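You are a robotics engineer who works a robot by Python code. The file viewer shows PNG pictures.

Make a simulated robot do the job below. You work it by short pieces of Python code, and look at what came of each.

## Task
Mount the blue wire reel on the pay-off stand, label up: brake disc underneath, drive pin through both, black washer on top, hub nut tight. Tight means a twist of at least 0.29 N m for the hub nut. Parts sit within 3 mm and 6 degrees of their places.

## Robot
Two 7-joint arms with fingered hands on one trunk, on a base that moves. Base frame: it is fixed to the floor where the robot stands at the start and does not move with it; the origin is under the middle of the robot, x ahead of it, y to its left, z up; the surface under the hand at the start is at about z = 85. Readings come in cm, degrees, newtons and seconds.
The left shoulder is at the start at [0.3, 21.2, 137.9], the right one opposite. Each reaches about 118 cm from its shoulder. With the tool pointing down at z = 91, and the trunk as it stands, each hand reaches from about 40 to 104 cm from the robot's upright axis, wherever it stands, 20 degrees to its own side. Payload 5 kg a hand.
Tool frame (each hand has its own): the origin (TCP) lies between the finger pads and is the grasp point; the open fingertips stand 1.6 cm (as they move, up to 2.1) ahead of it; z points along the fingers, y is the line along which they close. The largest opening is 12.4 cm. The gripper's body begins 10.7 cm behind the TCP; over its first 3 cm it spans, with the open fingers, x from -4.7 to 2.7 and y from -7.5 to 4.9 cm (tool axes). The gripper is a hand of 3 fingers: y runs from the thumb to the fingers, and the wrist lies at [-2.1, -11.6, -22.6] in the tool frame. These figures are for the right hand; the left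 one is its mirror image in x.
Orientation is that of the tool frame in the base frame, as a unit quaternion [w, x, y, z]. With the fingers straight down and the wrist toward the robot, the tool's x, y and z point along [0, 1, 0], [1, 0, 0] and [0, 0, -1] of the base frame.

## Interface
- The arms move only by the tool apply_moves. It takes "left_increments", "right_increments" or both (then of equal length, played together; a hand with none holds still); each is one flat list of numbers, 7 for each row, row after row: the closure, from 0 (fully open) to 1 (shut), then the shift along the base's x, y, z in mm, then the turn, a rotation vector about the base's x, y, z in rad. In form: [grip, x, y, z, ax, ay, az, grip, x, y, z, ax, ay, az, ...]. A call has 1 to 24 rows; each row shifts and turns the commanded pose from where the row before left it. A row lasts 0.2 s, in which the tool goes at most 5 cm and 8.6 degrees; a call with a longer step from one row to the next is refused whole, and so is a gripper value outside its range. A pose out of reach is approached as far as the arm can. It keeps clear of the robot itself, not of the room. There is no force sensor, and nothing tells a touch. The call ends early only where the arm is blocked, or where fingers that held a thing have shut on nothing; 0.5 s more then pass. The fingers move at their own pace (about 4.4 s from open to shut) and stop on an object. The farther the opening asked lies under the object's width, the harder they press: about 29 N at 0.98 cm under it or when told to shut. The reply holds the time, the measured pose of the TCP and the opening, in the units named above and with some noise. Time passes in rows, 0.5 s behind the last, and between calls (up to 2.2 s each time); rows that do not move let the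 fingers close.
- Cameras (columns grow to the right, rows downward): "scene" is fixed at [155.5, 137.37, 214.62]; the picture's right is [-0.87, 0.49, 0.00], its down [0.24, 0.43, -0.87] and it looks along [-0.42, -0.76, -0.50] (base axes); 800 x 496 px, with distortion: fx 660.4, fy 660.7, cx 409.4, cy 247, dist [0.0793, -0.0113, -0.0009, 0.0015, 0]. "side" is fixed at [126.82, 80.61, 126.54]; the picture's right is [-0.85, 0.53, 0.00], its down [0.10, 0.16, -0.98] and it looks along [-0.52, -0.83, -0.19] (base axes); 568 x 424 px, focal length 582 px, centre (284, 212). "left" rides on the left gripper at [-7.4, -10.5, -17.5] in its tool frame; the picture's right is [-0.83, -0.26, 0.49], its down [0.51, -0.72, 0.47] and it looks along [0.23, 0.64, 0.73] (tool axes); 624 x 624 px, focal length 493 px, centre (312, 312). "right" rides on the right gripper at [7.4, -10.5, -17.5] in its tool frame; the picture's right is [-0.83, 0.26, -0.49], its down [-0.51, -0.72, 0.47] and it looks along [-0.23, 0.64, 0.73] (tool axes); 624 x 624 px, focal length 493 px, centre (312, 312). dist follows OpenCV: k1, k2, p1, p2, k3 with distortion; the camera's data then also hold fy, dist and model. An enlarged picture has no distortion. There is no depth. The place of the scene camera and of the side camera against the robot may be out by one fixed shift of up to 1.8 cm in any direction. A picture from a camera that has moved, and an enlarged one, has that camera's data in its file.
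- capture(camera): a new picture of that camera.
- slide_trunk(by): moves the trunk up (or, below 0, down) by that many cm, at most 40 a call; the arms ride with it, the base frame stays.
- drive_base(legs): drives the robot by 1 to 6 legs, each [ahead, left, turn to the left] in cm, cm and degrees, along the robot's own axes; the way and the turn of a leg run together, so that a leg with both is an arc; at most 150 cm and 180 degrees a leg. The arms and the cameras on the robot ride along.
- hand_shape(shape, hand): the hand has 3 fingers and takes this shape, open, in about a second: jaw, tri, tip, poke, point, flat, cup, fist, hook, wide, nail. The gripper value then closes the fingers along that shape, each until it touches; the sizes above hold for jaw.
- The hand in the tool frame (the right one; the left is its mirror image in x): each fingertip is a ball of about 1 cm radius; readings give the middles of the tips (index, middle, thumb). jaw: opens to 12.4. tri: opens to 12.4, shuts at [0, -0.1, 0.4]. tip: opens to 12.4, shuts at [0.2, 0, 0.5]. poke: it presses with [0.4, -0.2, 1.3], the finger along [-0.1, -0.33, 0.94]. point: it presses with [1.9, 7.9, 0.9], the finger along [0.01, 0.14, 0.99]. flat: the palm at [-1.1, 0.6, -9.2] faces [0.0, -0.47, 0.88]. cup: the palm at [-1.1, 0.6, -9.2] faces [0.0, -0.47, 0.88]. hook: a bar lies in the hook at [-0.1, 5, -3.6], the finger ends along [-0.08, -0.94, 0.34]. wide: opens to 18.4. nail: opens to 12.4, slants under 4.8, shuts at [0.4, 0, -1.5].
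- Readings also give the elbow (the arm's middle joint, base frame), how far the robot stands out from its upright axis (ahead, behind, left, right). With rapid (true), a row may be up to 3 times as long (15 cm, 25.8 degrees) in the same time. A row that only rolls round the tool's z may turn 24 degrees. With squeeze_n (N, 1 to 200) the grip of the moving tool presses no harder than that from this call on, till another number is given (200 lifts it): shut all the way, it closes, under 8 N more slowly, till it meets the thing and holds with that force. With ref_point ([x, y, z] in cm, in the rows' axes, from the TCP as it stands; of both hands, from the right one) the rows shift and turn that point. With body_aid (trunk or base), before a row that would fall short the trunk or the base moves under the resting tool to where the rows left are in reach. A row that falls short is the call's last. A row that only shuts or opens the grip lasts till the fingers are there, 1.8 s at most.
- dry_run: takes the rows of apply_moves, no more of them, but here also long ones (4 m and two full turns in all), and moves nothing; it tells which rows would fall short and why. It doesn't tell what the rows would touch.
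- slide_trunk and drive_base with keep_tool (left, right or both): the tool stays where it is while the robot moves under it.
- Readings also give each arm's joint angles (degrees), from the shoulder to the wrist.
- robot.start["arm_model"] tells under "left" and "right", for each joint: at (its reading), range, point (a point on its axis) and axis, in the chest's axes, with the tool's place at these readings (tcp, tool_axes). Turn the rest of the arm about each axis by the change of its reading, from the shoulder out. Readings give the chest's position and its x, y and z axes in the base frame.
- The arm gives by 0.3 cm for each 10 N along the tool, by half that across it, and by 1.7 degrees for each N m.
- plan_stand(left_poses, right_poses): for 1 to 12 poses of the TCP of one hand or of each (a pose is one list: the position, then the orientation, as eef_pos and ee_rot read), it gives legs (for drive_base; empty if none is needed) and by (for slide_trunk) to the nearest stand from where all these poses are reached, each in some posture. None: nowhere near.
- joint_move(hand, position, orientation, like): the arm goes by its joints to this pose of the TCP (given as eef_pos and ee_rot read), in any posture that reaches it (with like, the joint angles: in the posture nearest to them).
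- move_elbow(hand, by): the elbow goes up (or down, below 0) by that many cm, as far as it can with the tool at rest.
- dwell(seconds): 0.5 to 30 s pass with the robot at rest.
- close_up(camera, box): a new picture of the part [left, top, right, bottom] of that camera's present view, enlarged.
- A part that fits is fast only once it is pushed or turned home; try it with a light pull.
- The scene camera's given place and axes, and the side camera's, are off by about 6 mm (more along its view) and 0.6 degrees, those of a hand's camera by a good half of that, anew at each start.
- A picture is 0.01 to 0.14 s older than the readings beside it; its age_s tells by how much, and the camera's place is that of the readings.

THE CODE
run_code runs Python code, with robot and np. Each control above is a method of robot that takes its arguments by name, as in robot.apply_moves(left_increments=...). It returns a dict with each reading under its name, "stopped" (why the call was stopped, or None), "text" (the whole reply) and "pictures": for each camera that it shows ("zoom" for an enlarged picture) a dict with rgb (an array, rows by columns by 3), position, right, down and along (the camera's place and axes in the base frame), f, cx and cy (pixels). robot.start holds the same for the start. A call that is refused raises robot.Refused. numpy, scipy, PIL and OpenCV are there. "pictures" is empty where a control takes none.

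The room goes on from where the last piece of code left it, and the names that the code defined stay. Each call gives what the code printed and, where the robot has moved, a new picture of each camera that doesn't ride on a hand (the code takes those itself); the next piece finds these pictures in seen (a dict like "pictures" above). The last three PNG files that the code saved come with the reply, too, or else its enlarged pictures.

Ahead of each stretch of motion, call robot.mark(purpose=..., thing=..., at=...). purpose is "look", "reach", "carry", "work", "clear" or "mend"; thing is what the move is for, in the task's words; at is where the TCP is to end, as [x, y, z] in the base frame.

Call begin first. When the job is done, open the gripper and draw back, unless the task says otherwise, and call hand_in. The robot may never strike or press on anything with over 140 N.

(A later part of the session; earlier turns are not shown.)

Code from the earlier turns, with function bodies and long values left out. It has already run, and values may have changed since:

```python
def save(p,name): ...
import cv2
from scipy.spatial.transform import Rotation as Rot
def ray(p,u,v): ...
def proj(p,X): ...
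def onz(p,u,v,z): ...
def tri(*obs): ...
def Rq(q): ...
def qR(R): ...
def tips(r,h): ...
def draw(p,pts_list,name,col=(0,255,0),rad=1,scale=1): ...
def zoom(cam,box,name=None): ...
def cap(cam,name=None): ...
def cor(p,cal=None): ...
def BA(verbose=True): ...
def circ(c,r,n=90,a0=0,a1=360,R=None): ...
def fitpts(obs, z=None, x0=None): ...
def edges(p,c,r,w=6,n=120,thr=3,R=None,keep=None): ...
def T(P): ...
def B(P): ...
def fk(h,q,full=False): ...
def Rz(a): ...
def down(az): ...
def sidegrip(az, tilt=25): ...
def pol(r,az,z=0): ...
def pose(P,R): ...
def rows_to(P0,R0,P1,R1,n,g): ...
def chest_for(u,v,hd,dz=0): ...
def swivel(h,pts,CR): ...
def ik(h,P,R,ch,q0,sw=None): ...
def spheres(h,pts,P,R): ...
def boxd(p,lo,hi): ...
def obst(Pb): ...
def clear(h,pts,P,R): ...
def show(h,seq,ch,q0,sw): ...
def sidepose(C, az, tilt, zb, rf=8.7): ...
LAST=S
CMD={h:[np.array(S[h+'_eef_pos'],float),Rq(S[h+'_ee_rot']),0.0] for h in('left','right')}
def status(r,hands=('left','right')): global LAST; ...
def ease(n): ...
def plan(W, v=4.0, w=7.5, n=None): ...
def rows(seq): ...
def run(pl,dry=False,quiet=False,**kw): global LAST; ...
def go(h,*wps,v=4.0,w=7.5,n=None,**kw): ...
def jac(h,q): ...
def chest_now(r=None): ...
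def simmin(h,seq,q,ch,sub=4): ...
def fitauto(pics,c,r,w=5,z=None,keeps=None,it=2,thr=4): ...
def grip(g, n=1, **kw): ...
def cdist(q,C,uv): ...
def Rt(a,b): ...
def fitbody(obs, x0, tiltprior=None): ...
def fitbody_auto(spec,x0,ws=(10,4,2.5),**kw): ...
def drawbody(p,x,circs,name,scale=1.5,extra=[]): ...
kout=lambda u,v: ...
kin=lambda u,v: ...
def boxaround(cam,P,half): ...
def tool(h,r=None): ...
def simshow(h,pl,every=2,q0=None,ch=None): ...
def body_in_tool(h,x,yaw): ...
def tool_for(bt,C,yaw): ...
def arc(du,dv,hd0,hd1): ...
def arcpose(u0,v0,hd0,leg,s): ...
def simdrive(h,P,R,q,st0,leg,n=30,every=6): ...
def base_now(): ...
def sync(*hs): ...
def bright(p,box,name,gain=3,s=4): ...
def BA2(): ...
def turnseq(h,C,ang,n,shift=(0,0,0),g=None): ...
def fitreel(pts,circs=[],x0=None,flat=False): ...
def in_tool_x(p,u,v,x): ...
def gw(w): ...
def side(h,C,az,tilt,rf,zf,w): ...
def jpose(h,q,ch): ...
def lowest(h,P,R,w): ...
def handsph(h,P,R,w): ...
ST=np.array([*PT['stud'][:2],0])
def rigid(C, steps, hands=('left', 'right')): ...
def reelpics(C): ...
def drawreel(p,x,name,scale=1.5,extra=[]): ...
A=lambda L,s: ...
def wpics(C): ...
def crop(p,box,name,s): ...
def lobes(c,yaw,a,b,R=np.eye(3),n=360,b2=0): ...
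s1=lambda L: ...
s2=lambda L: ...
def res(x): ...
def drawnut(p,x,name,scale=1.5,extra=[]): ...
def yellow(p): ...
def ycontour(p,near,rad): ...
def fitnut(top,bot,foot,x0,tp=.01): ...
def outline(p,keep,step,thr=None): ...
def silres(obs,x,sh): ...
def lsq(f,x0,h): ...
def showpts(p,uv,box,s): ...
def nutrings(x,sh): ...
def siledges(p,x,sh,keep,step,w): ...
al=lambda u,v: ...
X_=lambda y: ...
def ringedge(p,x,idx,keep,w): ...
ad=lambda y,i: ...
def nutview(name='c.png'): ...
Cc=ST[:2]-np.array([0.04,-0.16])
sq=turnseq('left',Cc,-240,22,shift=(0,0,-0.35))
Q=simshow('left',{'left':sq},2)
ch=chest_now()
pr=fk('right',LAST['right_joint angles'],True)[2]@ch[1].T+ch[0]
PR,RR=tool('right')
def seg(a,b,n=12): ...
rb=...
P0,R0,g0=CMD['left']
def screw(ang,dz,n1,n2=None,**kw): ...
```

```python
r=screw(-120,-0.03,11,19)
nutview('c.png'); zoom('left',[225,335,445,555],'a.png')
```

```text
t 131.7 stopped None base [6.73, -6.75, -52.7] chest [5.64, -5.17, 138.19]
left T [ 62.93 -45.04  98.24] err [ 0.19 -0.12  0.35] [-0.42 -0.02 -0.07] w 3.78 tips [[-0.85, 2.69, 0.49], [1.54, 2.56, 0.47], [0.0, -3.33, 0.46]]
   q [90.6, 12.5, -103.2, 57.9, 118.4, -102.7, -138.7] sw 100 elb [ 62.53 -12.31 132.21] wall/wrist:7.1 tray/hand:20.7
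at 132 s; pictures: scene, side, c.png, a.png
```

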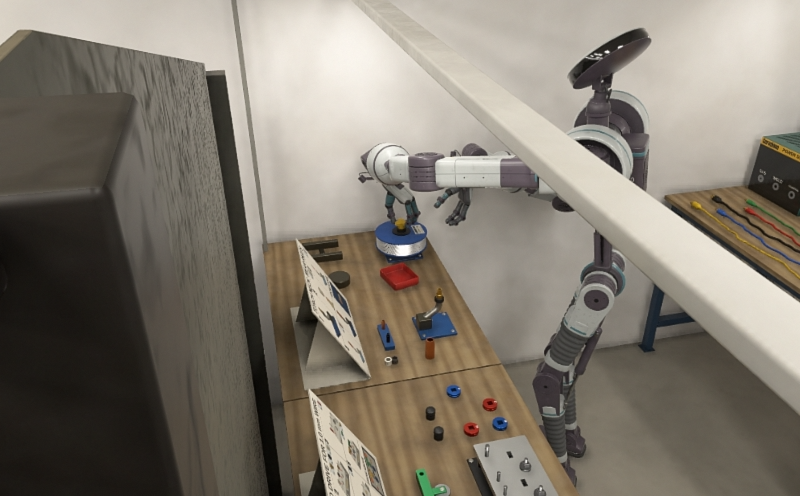

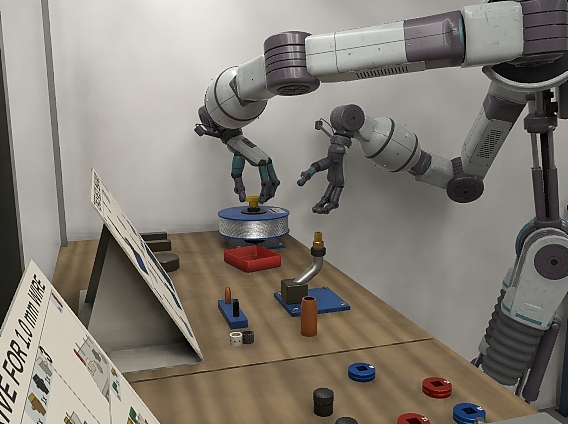

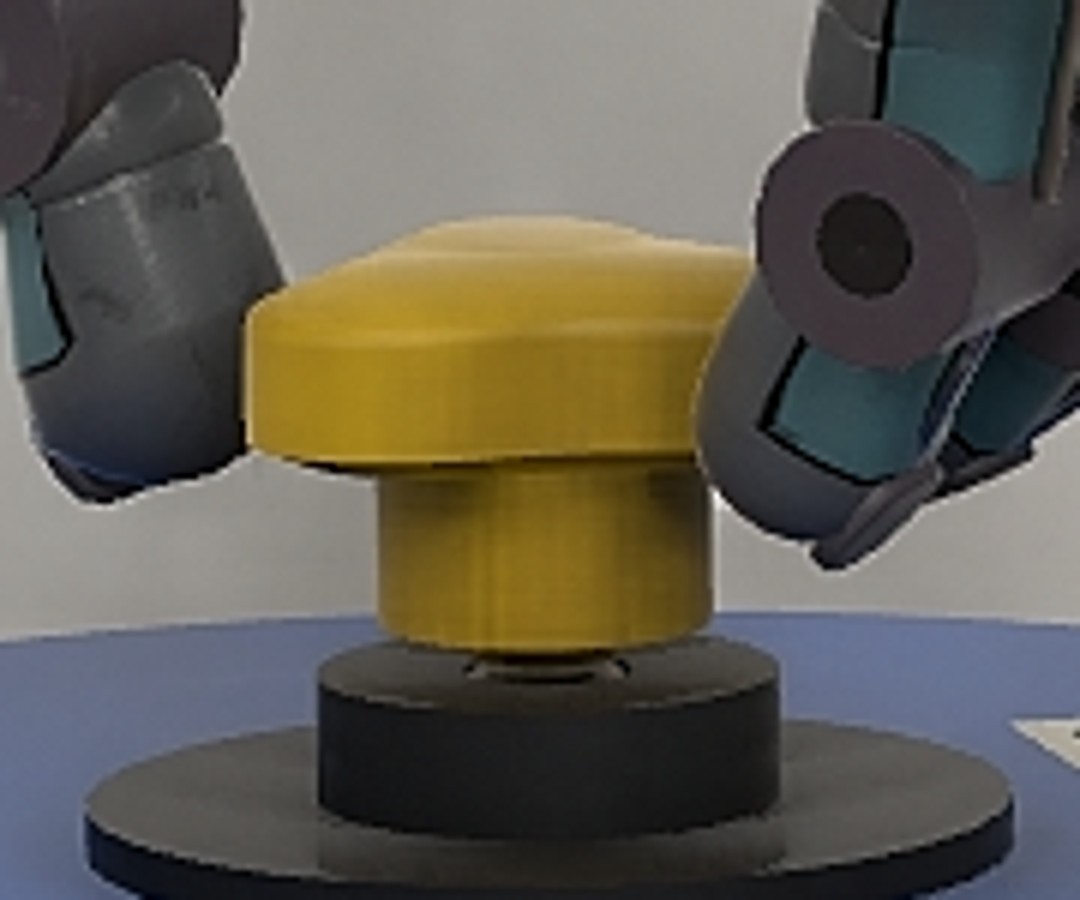

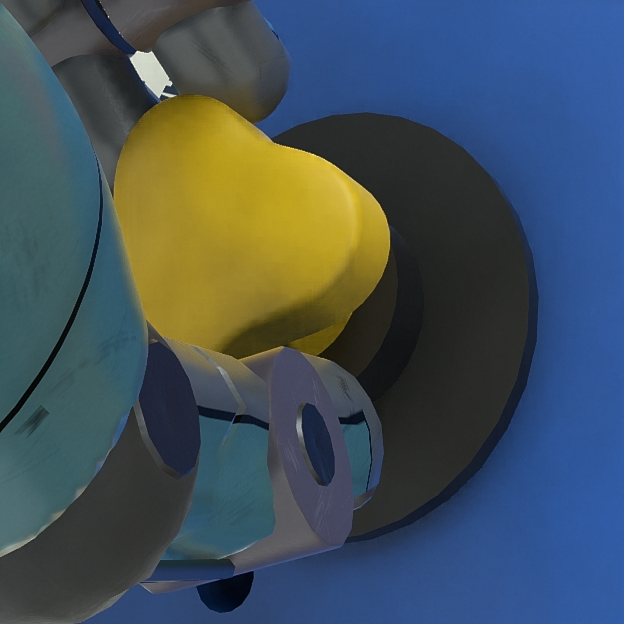

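```python
Cc=ST[:2]-np.array([0.09,-0.13])
def windback(ang,dz=0.0,n=20,wopen=7.2,dxy=(0,0)):
    P0,R0,g0=CMD['left']; g=gw(wopen)
    sq=turnseq('left',Cc,ang,n,shift=(dxy[0],dxy[1],dz),g=g)
    robot.mark(purpose='reach',thing='hub nut',at=[float(x) for x in sq[-1][0]+np.array([0.04,-0.16,0.19])])
    return run({'left':[(P0,R0,g0)]+sq})
sq=turnseq('left',Cc,240,20); print(sq[-1][0])
d=np.array([49.68,-59.47])-sq[-1][0][:2]; print(d)
r=windback(240,0.0,20,dxy=d*0.5)
nutview('c.png'); zoom('left',[225,335,445,555],'a.png')
```

```text
[ 49.63 -59.56  97.89]
[0.05 0.09]
t 137.8 stopped None base [6.73, -6.75, -52.7] chest [5.63, -5.1, 138.23]
left T [ 62.76 -45.51  98.15] err [-0.07 -0.09  0.26] [-0.27 -0.09  0.18] w 7.3 tips [[-0.82, 4.58, 0.44], [1.47, 4.56, 0.5], [-0.02, -4.79, 0.42]]
   q [89.4, 19.3, -102.3, 93.5, 54.6, -102.8, 132.8] sw 96 elb [ 64.85  -7.16 131.28] wall/cam:7.7 tray/hand:20.7
at 138 s; pictures: scene, side, c.png, a.png
```

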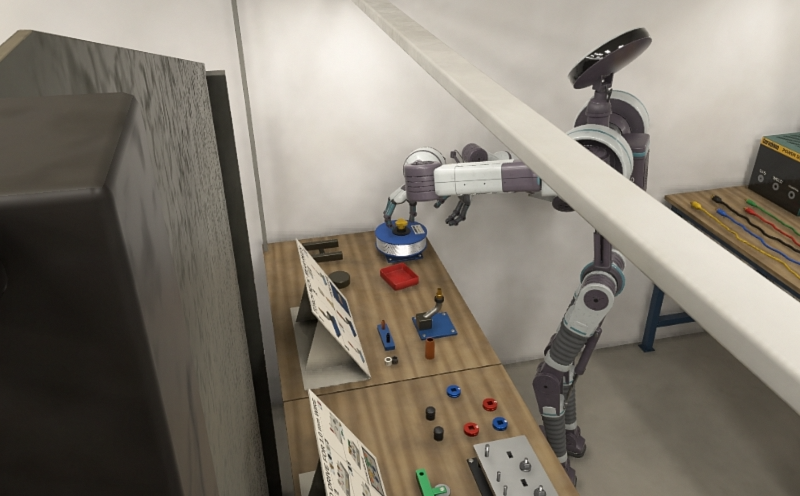

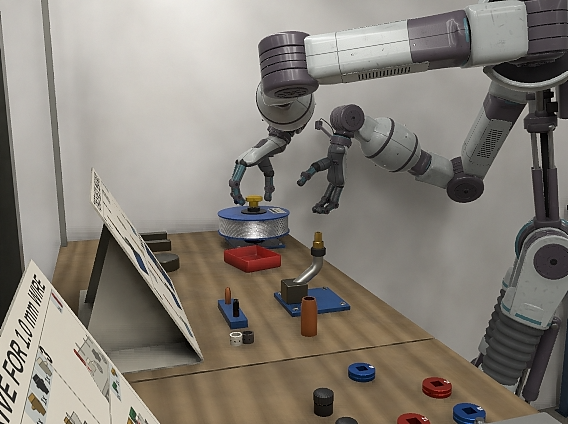

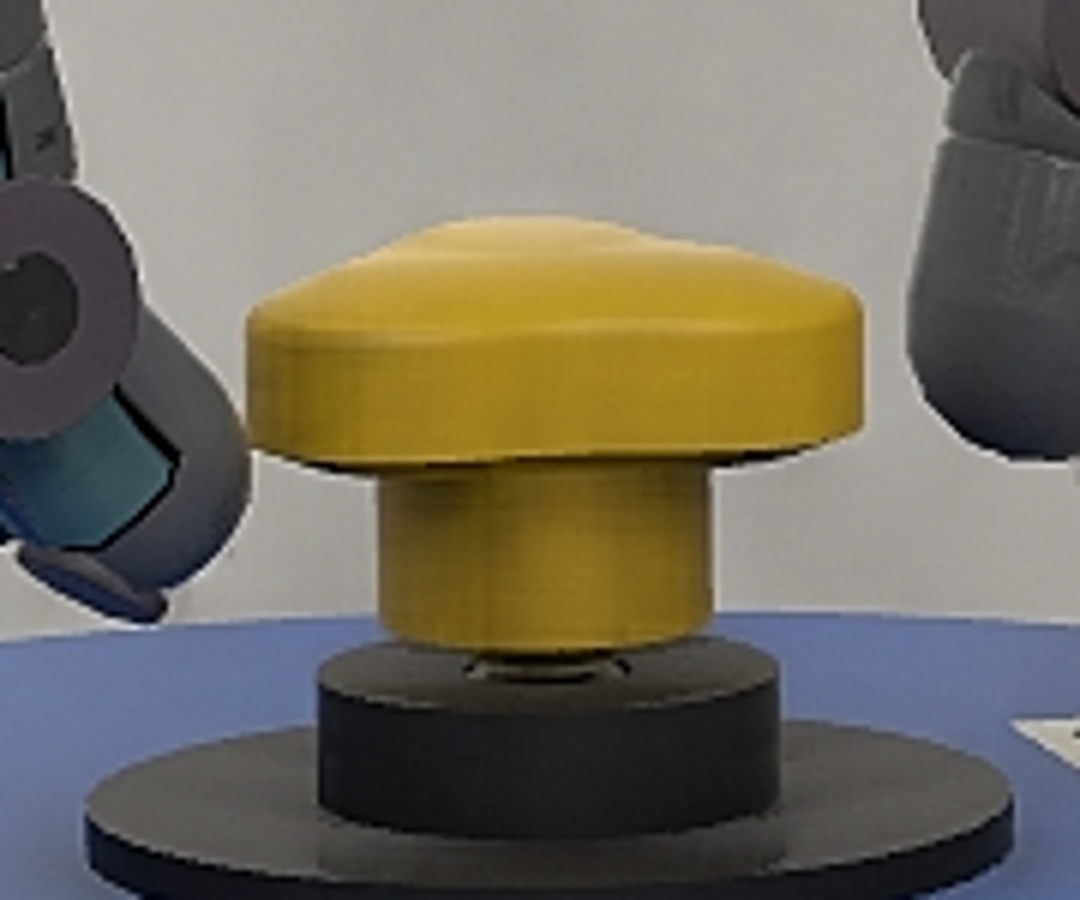

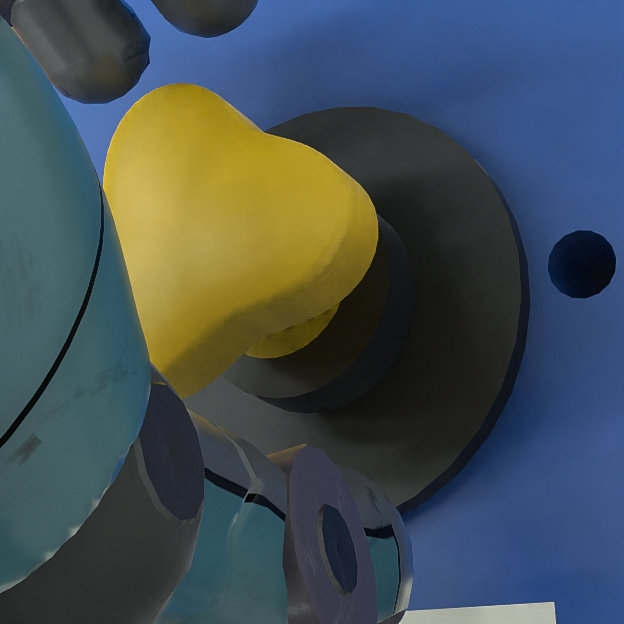

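```python
def stroke(ang,n=20,**kw):
    P0,R0,g0=CMD['left']
    sq=turnseq('left',Cc,ang,n,shift=(0,0,ang/360*0.175),g=1.0)
    robot.mark(purpose='work',thing='hub nut',at=[float(x) for x in sq[-1][0]+np.array([0.04,-0.16,0.19])])
    return run({'left':([(P0,R0,g0)] if g0<1 else [])+sq},**kw)
r=stroke(-240,20,squeeze_n=14)
nutview('c.png'); zoom('left',[225,335,445,555],'a.png')
```

```text
t 144.3 stopped None base [6.73, -6.75, -52.7] chest [5.66, -5.13, 138.24]
left T [ 62.76 -45.13  97.91] err [ 0.06 -0.16  0.13] [-0.66  0.38  0.19] w 3.79 tips [[-0.74, 2.66, 0.46], [1.56, 2.55, 0.5], [-0.19, -3.37, 0.42]]
   q [89.6, 12.6, -102.1, 57.6, 117.7, -102.8, -138.6] sw 99 elb [ 62.79 -11.98 131.54] wall/wrist:7.3 tray/hand:20.4
at 144 s; pictures: scene, side, c.png, a.png
```

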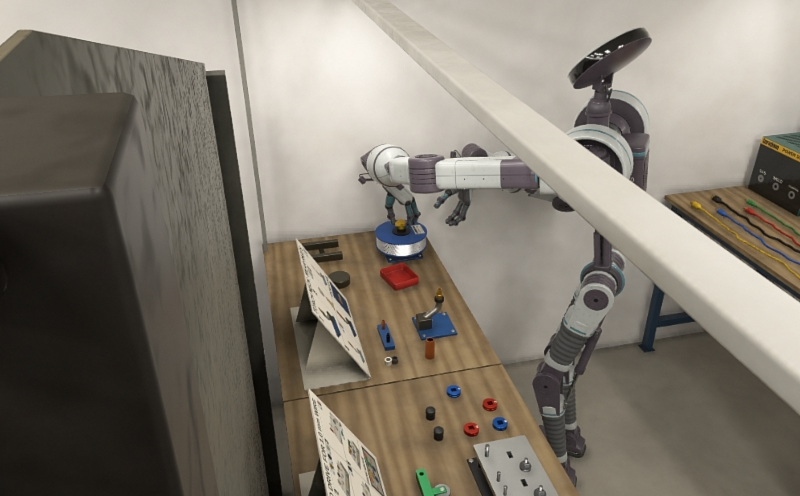

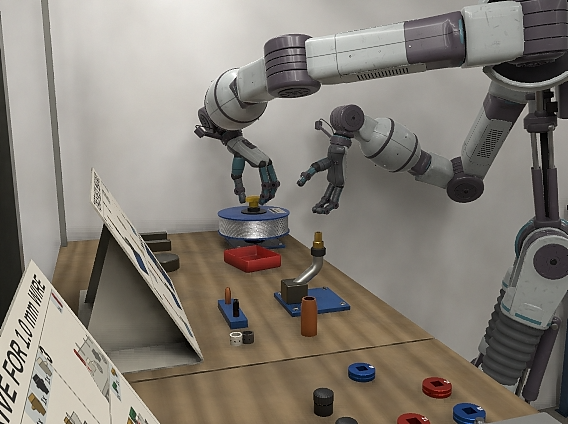

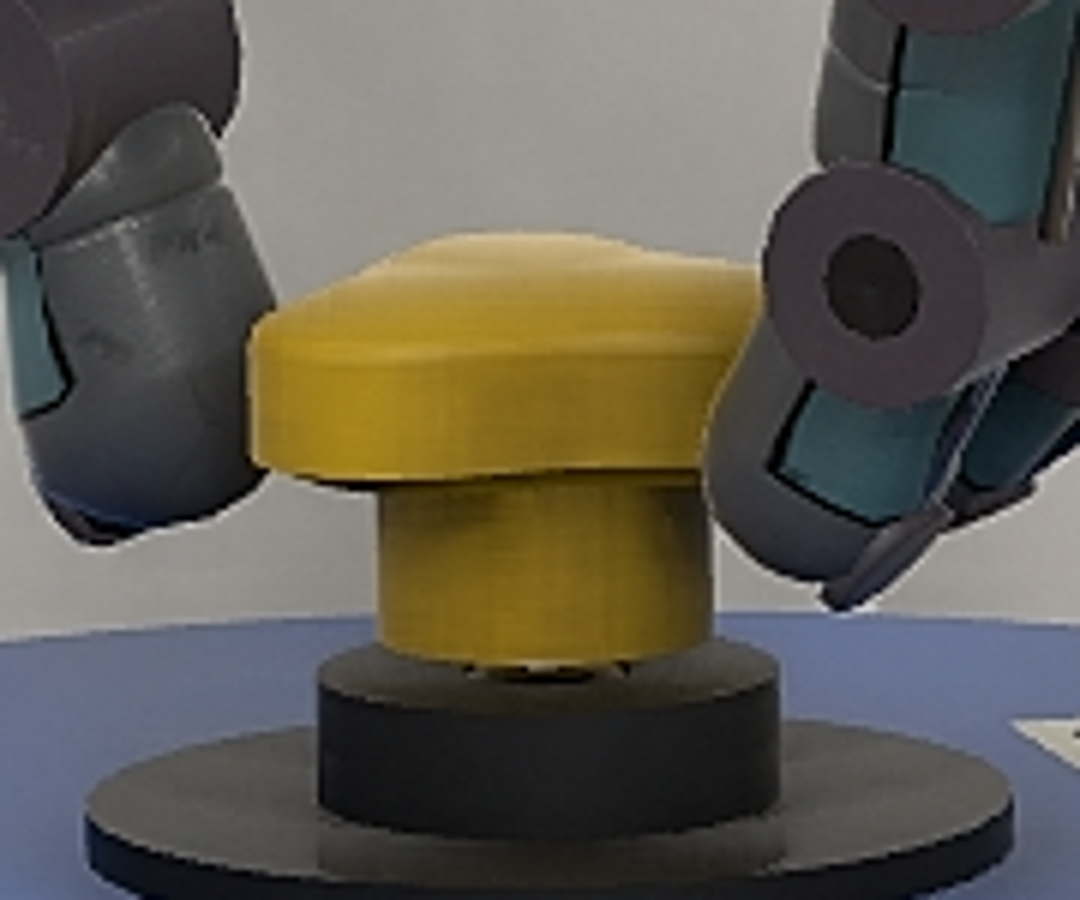

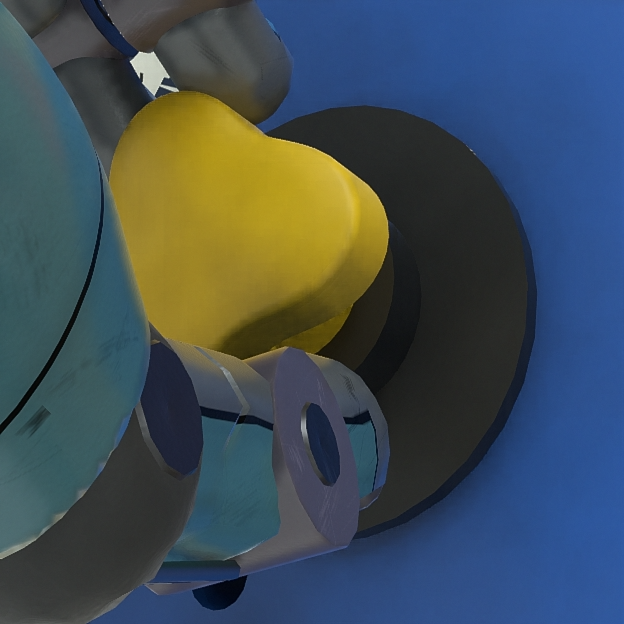

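```python
r=windback(240,0.03,20)
if not r['stopped']:
    nutview('b.png')
    r=stroke(-240,20)
nutview('c.png'); zoom('left',[225,335,445,555],'a.png')
```

```text
t 150.6 stopped None base [6.73, -6.75, -52.7] chest [5.65, -5.08, 138.23]
left T [ 62.88 -45.53  97.89] err [ 0.04 -0.14  0.08] [-0.44  0.07  0.18] w 7.2 tips [[-0.83, 4.62, 0.53], [1.5, 4.58, 0.45], [-0.01, -4.81, 0.33]]
   q [88.1, 19.7, -100.7, 93.6, 53.4, -103.5, 132.1] sw 94 elb [ 65.16  -6.48 130.66] wall/cam:7.8 tray/hand:20.5
t 156.8 stopped None base [6.73, -6.75, -52.7] chest [5.71, -5.22, 138.23]
left T [ 62.75 -45.12  97.84] err [ 0.05 -0.15  0.15] [-0.34  0.12  0.04] w 3.74 tips [[-0.79, 2.76, 0.45], [1.47, 2.48, 0.54], [-0.22, -3.29, 0.26]]
   q [89.1, 12.4, -101.2, 57.3, 116.7, -103.5, -138.3] sw 98 elb [ 62.26 -12.35 131.6 ] wall/wrist:7.0 tray/hand:20.4
at 157 s; pictures: scene, side, b.png, c.png, a.png
```

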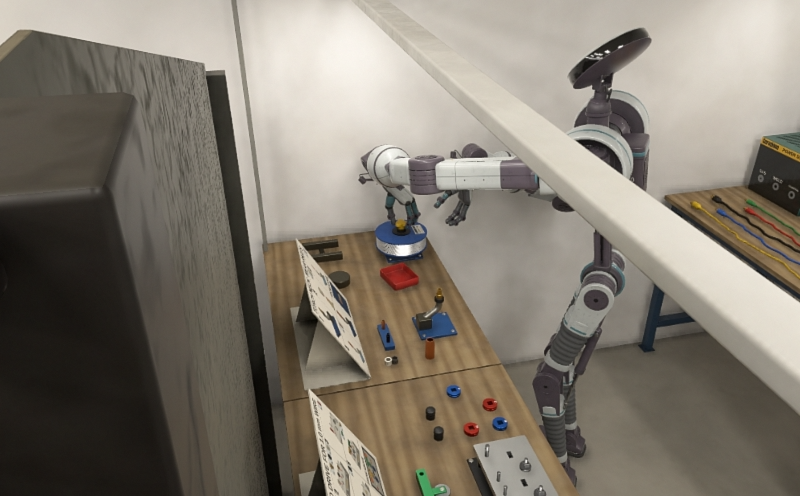

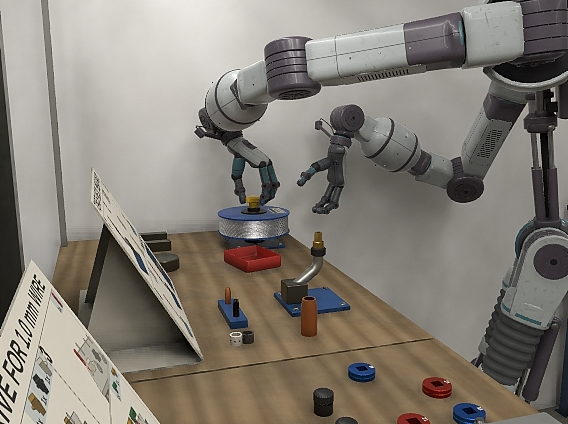

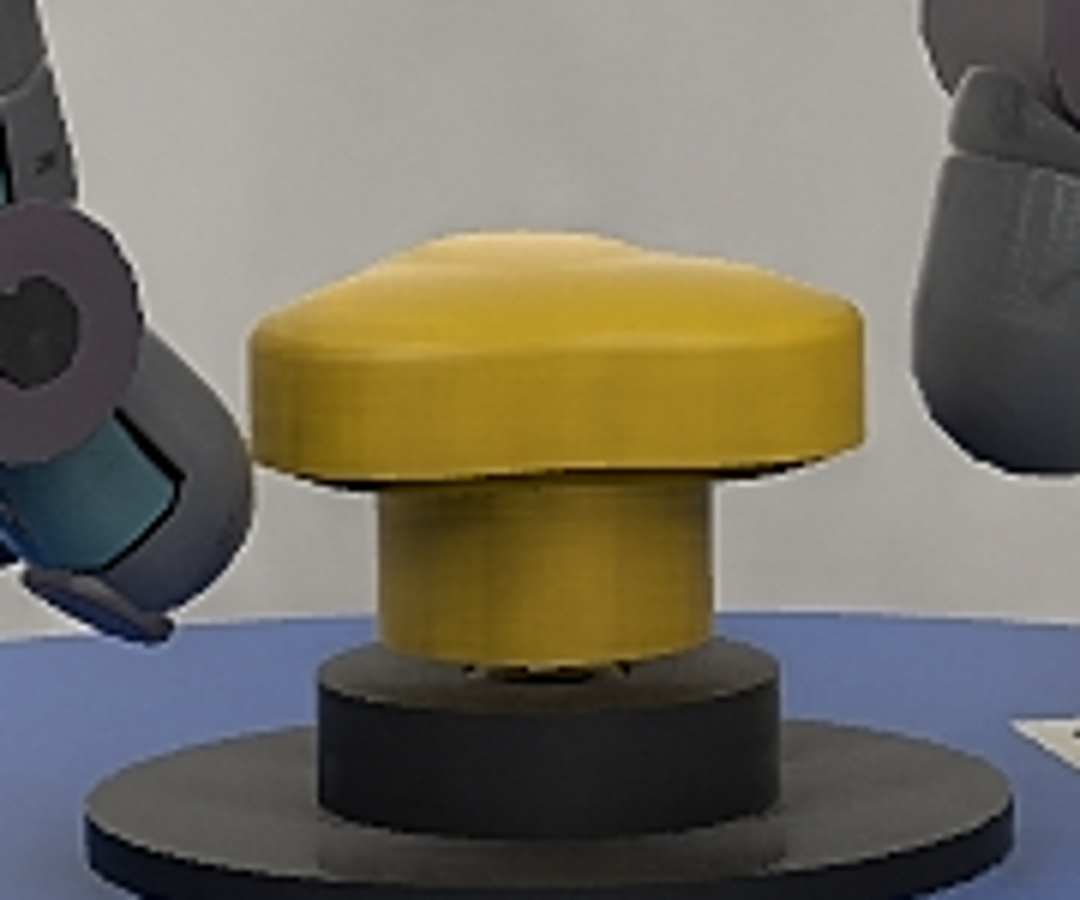

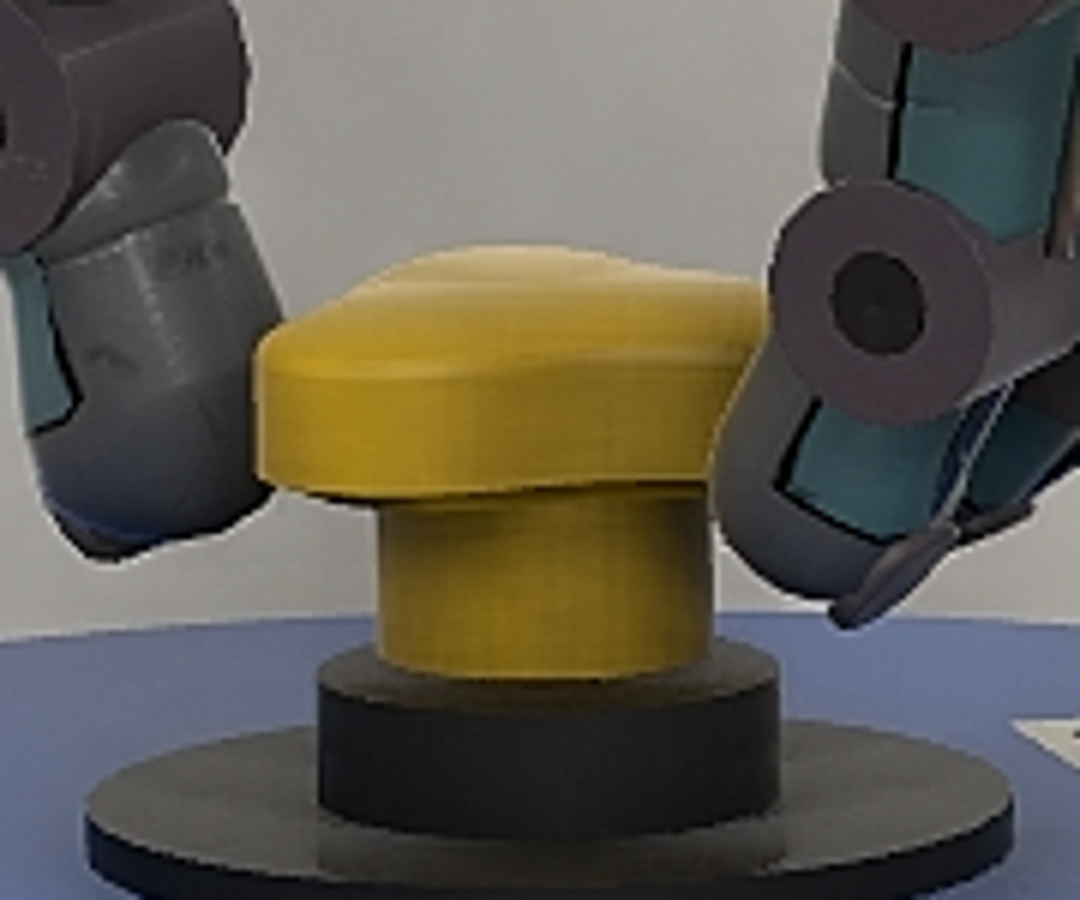

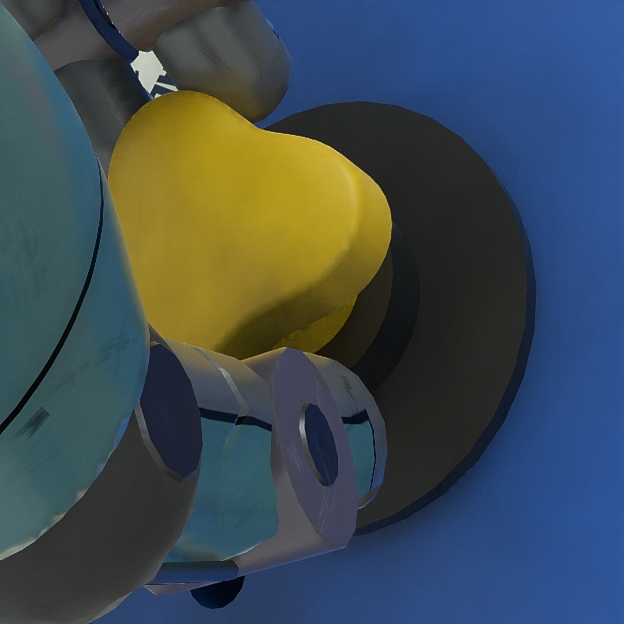

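```python
r=windback(247,0.06,20)
if not r['stopped']:
    zoom('left',[225,335,445,555],'b.png')
    r=stroke(-240,20)
nutview('c.png'); zoom('left',[225,335,445,555],'a.png')
```

```text
t 163.0 stopped None base [6.72, -6.75, -52.7] chest [5.63, -5.13, 138.24]
left T [ 62.84 -45.25  97.9 ] err [0.04 0.13 0.15] [-0.58 -0.1   0.07] w 7.46 tips [[-0.79, 4.59, 0.55], [1.56, 4.57, 0.51], [-0.04, -4.82, 0.37]]
   q [86.3, 18.5, -98.6, 90.9, 54.6, -107.2, 136.5] sw 92 elb [ 64.6   -7.38 129.36] wall/cam:7.1 tray/hand:20.3
t 169.5 stopped None base [6.72, -6.75, -52.7] chest [5.73, -5.13, 138.2]
left T [ 62.7  -45.05  97.67] err [ 0.05 -0.08  0.04] [-0.34  0.28  0.22] w 3.79 tips [[-0.84, 2.56, 0.53], [1.55, 2.43, 0.44], [-0.07, -3.41, 0.3]]
   q [89.3, 13.5, -101.9, 57.5, 120.1, -100.3, -133.2] sw 99 elb [ 63.04 -11.49 130.98] wall/wrist:8.1 tray/hand:20.3
at 170 s; pictures: scene, side, b.png, c.png, a.png
```

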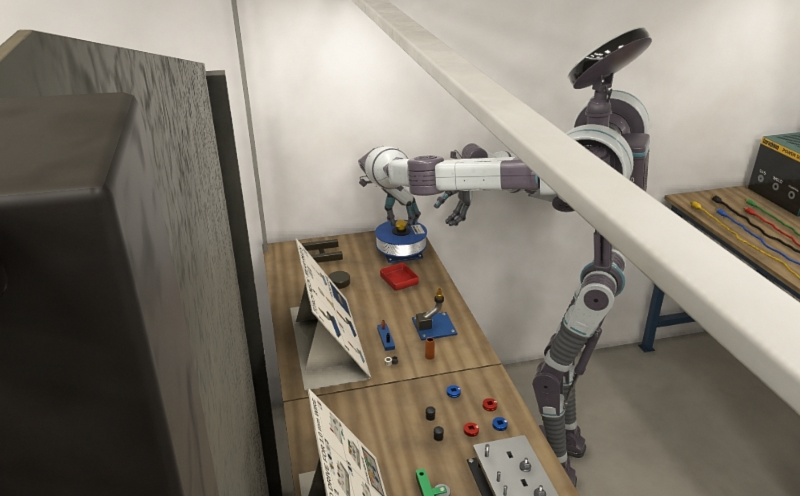

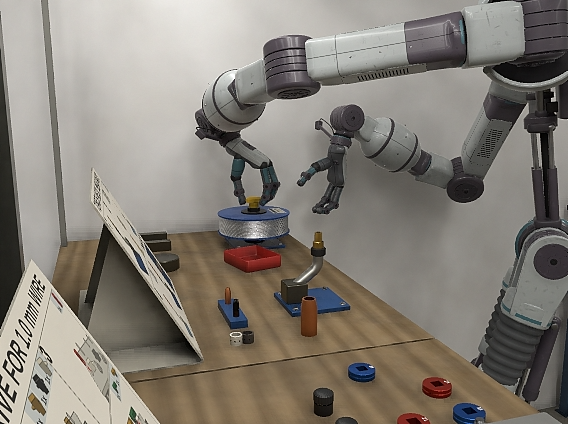

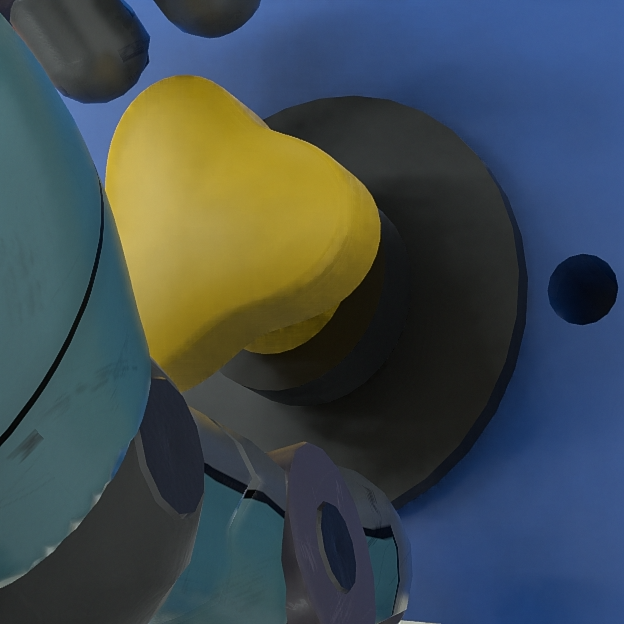

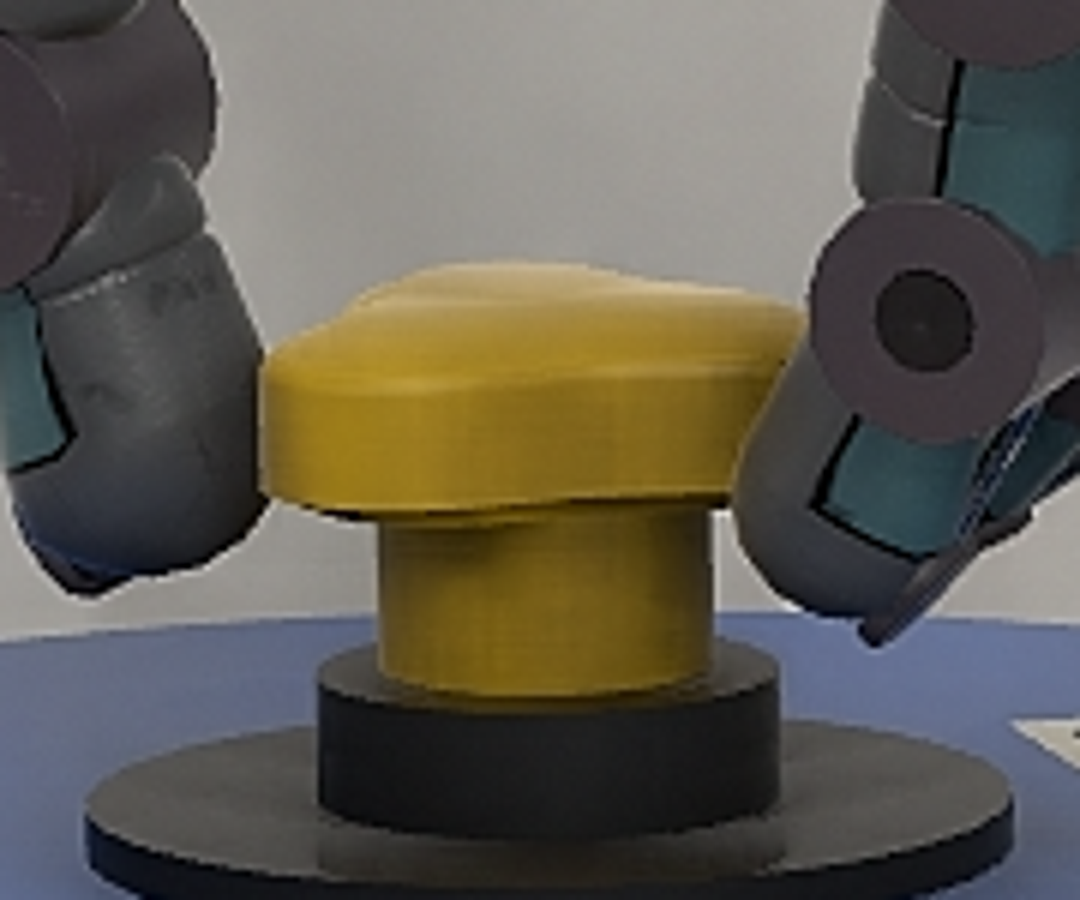

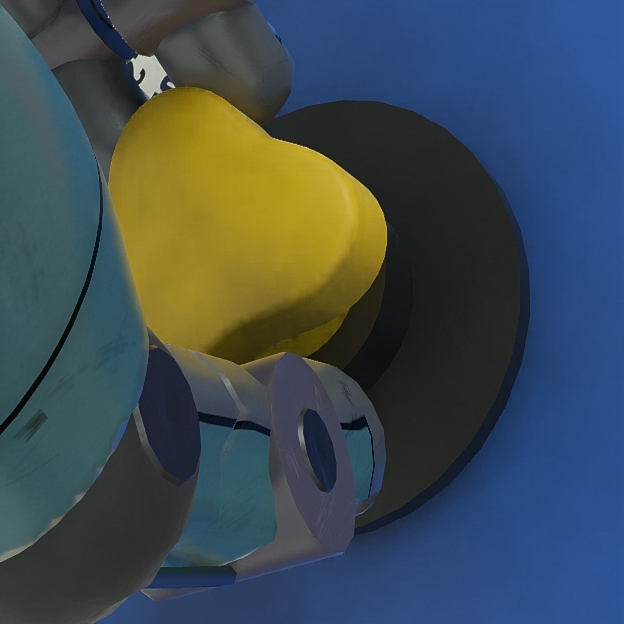

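```python
r=windback(240,0.06,20)
if not r['stopped']:
    zoom('left',[225,335,445,555],'b.png')
    r=stroke(-65,8,squeeze_n=22)
nutview('c.png'); Z0=zoom('left',[225,335,445,555],'a.png')
```

```text
t 175.8 stopped None base [6.72, -6.75, -52.7] chest [5.7, -5.15, 138.19]
left T [ 62.89 -45.32  97.66] err [ 0.07  0.05 -0.03] [-0.   -0.13 -0.24] w 7.35 tips [[-0.82, 4.6, 0.54], [1.63, 4.56, 0.43], [0.05, -4.78, 0.33]]
   q [87.4, 18.2, -100.0, 90.7, 55.6, -106.5, 136.6] sw 93 elb [ 64.54  -7.67 130.08] wall/cam:6.9 tray/hand:20.2
t 179.5 stopped None base [6.73, -6.75, -52.7] chest [5.77, -5.14, 138.2]
left T [ 62.62 -45.46  97.55] err [ 0.05  0.02 -0.11] [-0.12 -0.61 -0.15] w 3.62 tips [[-0.88, 2.75, 0.42], [1.57, 2.72, 0.48], [0.03, -3.23, 0.37]]
   q [94.2, 31.8, -109.9, 106.2, 40.4, -66.3, 90.3] sw 102 elb [ 68.35   2.81 134.91] wall/hand:17.8 table/hand:20.4
at 180 s; pictures: scene, side, b.png, c.png, a.png
```

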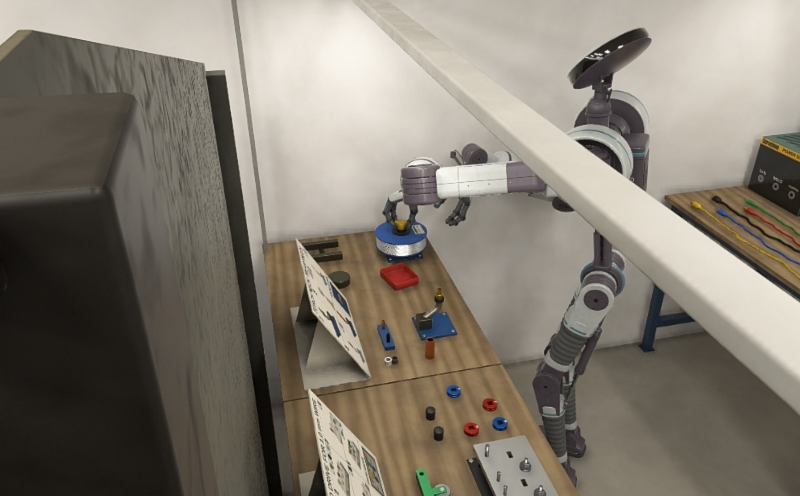

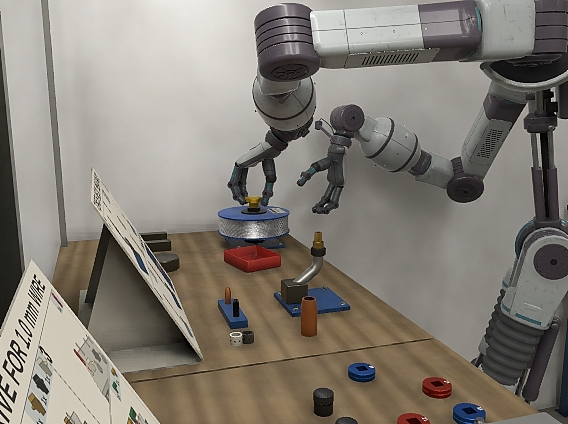

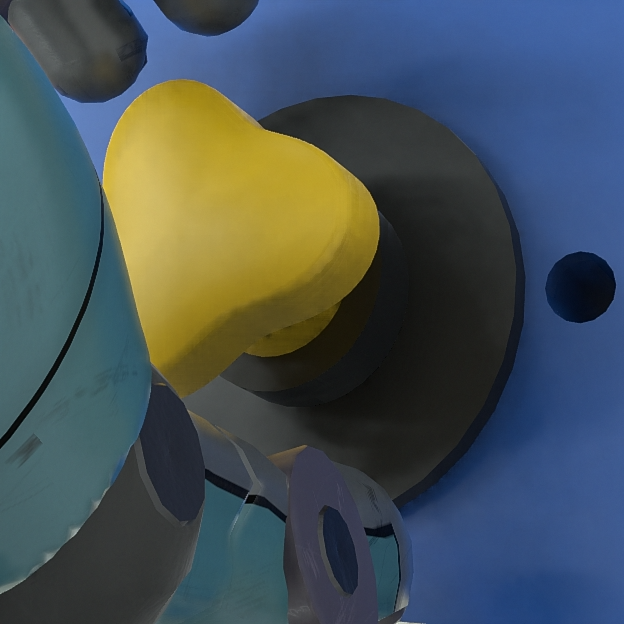

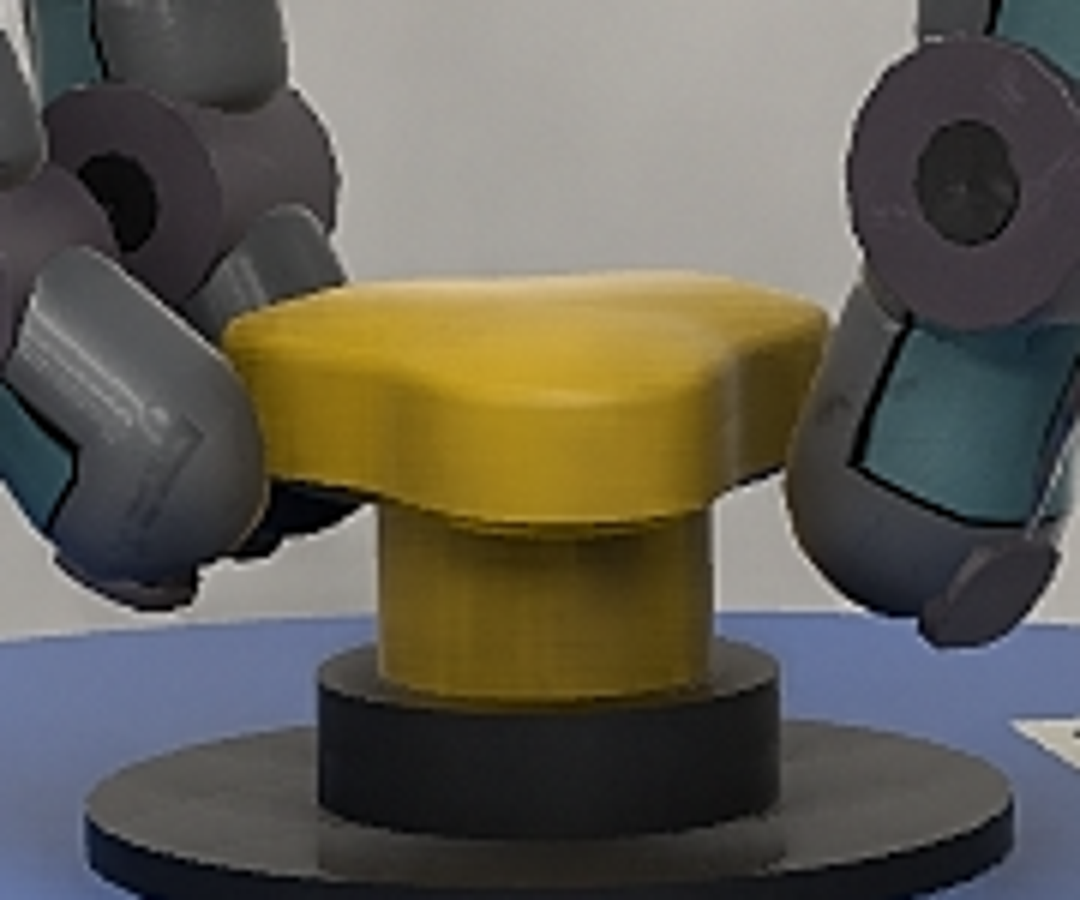

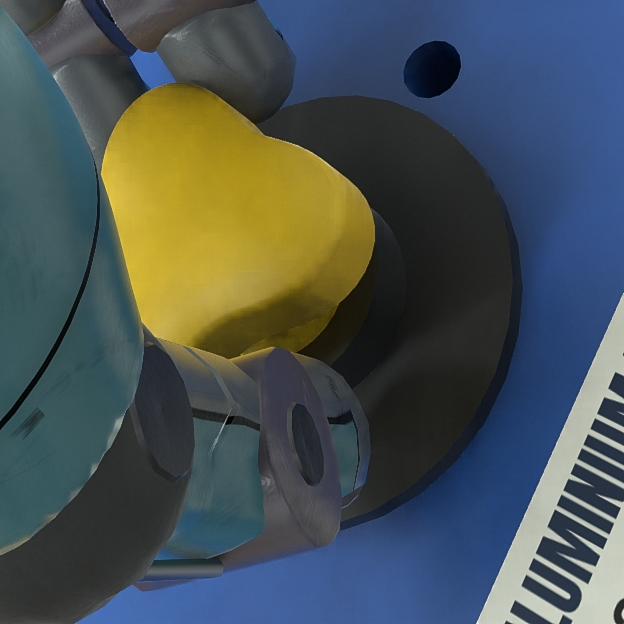

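```python
def ymask(z):
    a=z['rgb'].astype(int); return (a[...,0]-a[...,2]>45)&(a[...,0]>85)
from scipy.optimize import least_squares
from scipy.spatial import cKDTree
def outline(z):
    m=ymask(z).astype(np.uint8); c=max(cv2.findContours(m,cv2.RETR_EXTERNAL,cv2.CHAIN_APPROX_NONE)[0],key=len)[:,0].astype(float)
    return c
def nutslip(z,z0):
    c0=outline(z0); c=outline(z); c=c[(c[:,1]<235)&(c[:,0]>125)]
    t=cKDTree(c0); ctr=np.array([225,232.])
    def f(x):
        a=np.radians(x[0]); M=np.array([[np.cos(a),-np.sin(a)],[np.sin(a),np.cos(a)]])
        return t.query((c-ctr-x[1:])@M.T+ctr)[0]
    best=min((least_squares(f,[a,0,0],diff_step=None,x_scale=1,jac='3-point') for a in(-5,0.5,5,12,20)),key=lambda s:s.cost)
    return np.round(best.x,1)
def lag():
    P,R=tool('left'); return np.degrees(Rot.from_matrix(R@CMD['left'][1].T).as_rotvec())[2]
import cv2
tot=65
for k in range(4):
    r=stroke(-20,4); tot+=20
    z=zoom('left',[225,335,445,555],'a.png'); s=nutslip(z,Z0); print('total',tot,'lag',round(lag(),2),'slip',s)
    if r['stopped'] or lag()>0.45 or abs(s[0])>3: break
nutview('c.png')
```

```text
t 180.6 stopped None base [6.73, -6.75, -52.7] chest [5.73, -5.12, 138.21]
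left T [ 62.66 -45.49  97.59] err [ 0.15 -0.07 -0.06] [-0.42 -0.44 -0.03] w 3.6 tips [[-0.82, 2.71, 0.59], [1.62, 2.69, 0.5], [0.1, -3.2, 0.3]]
   q [96.7, 34.9, -113.2, 105.7, 43.3, -49.3, 72.3] sw 105 elb [ 69.28   5.48 136.84] wall/hand:17.5 table/hand:20.4
total 85 lag -0.03 slip [-0.  -2.7  3. ]
t 181.8 stopped None base [6.72, -6.75, -52.7] chest [5.73, -5.27, 138.27]
left T [ 62.65 -45.34  97.71] err [0.24 0.01 0.07] [-0.23 -0.24  0.2 ] w 3.58 tips [[-0.82, 2.71, 0.59], [1.63, 2.63, 0.53], [0.04, -3.21, 0.4]]
   q [101.3, 35.3, -119.0, 102.7, 56.3, -32.3, 47.7] sw 111 elb [ 68.96   6.18 139.64] wall/hand:17.3 table/hand:20.6
total 105 lag 0.2 slip [1.7 0.3 3.3]
t 182.8 stopped None base [6.72, -6.75, -52.7] chest [5.75, -5.22, 138.28]
left T [ 62.58 -45.41  97.6 ] err [ 0.17 -0.12 -0.03] [-0.4  -0.17  0.08] w 3.57 tips [[-0.82, 2.71, 0.59], [1.63, 2.63, 0.53], [0.04, -3.21, 0.4]]
   q [103.2, 34.3, -122.2, 97.1, 91.8, -22.8, -0.5] sw 114 elb [ 69.04   5.25 141.07] wall/hand:17.2 table/hand:20.4
total 125 lag 0.08 slip [2.1 1.2 3.5]
t 184.0 stopped None base [6.73, -6.75, -52.7] chest [5.56, -5.21, 138.24]
left T [ 62.58 -45.37  97.6 ] err [ 0.18 -0.17 -0.02] [-0.38 -0.13  0.05] w 3.57 tips [[-0.82, 2.71, 0.59], [1.61, 2.58, 0.46], [-0.12, -3.25, 0.43]]
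   q [93.7, 35.7, -108.4, 89.9, 113.5, -37.2, -42.7] sw 103 elb [ 68.95   5.78 135.08] wall/hand:17.2 table/hand:20.4
total 145 lag 0.05 slip [3.7 4.3 4.7]
at 184 s; pictures: scene, side, a.png, c.png
```

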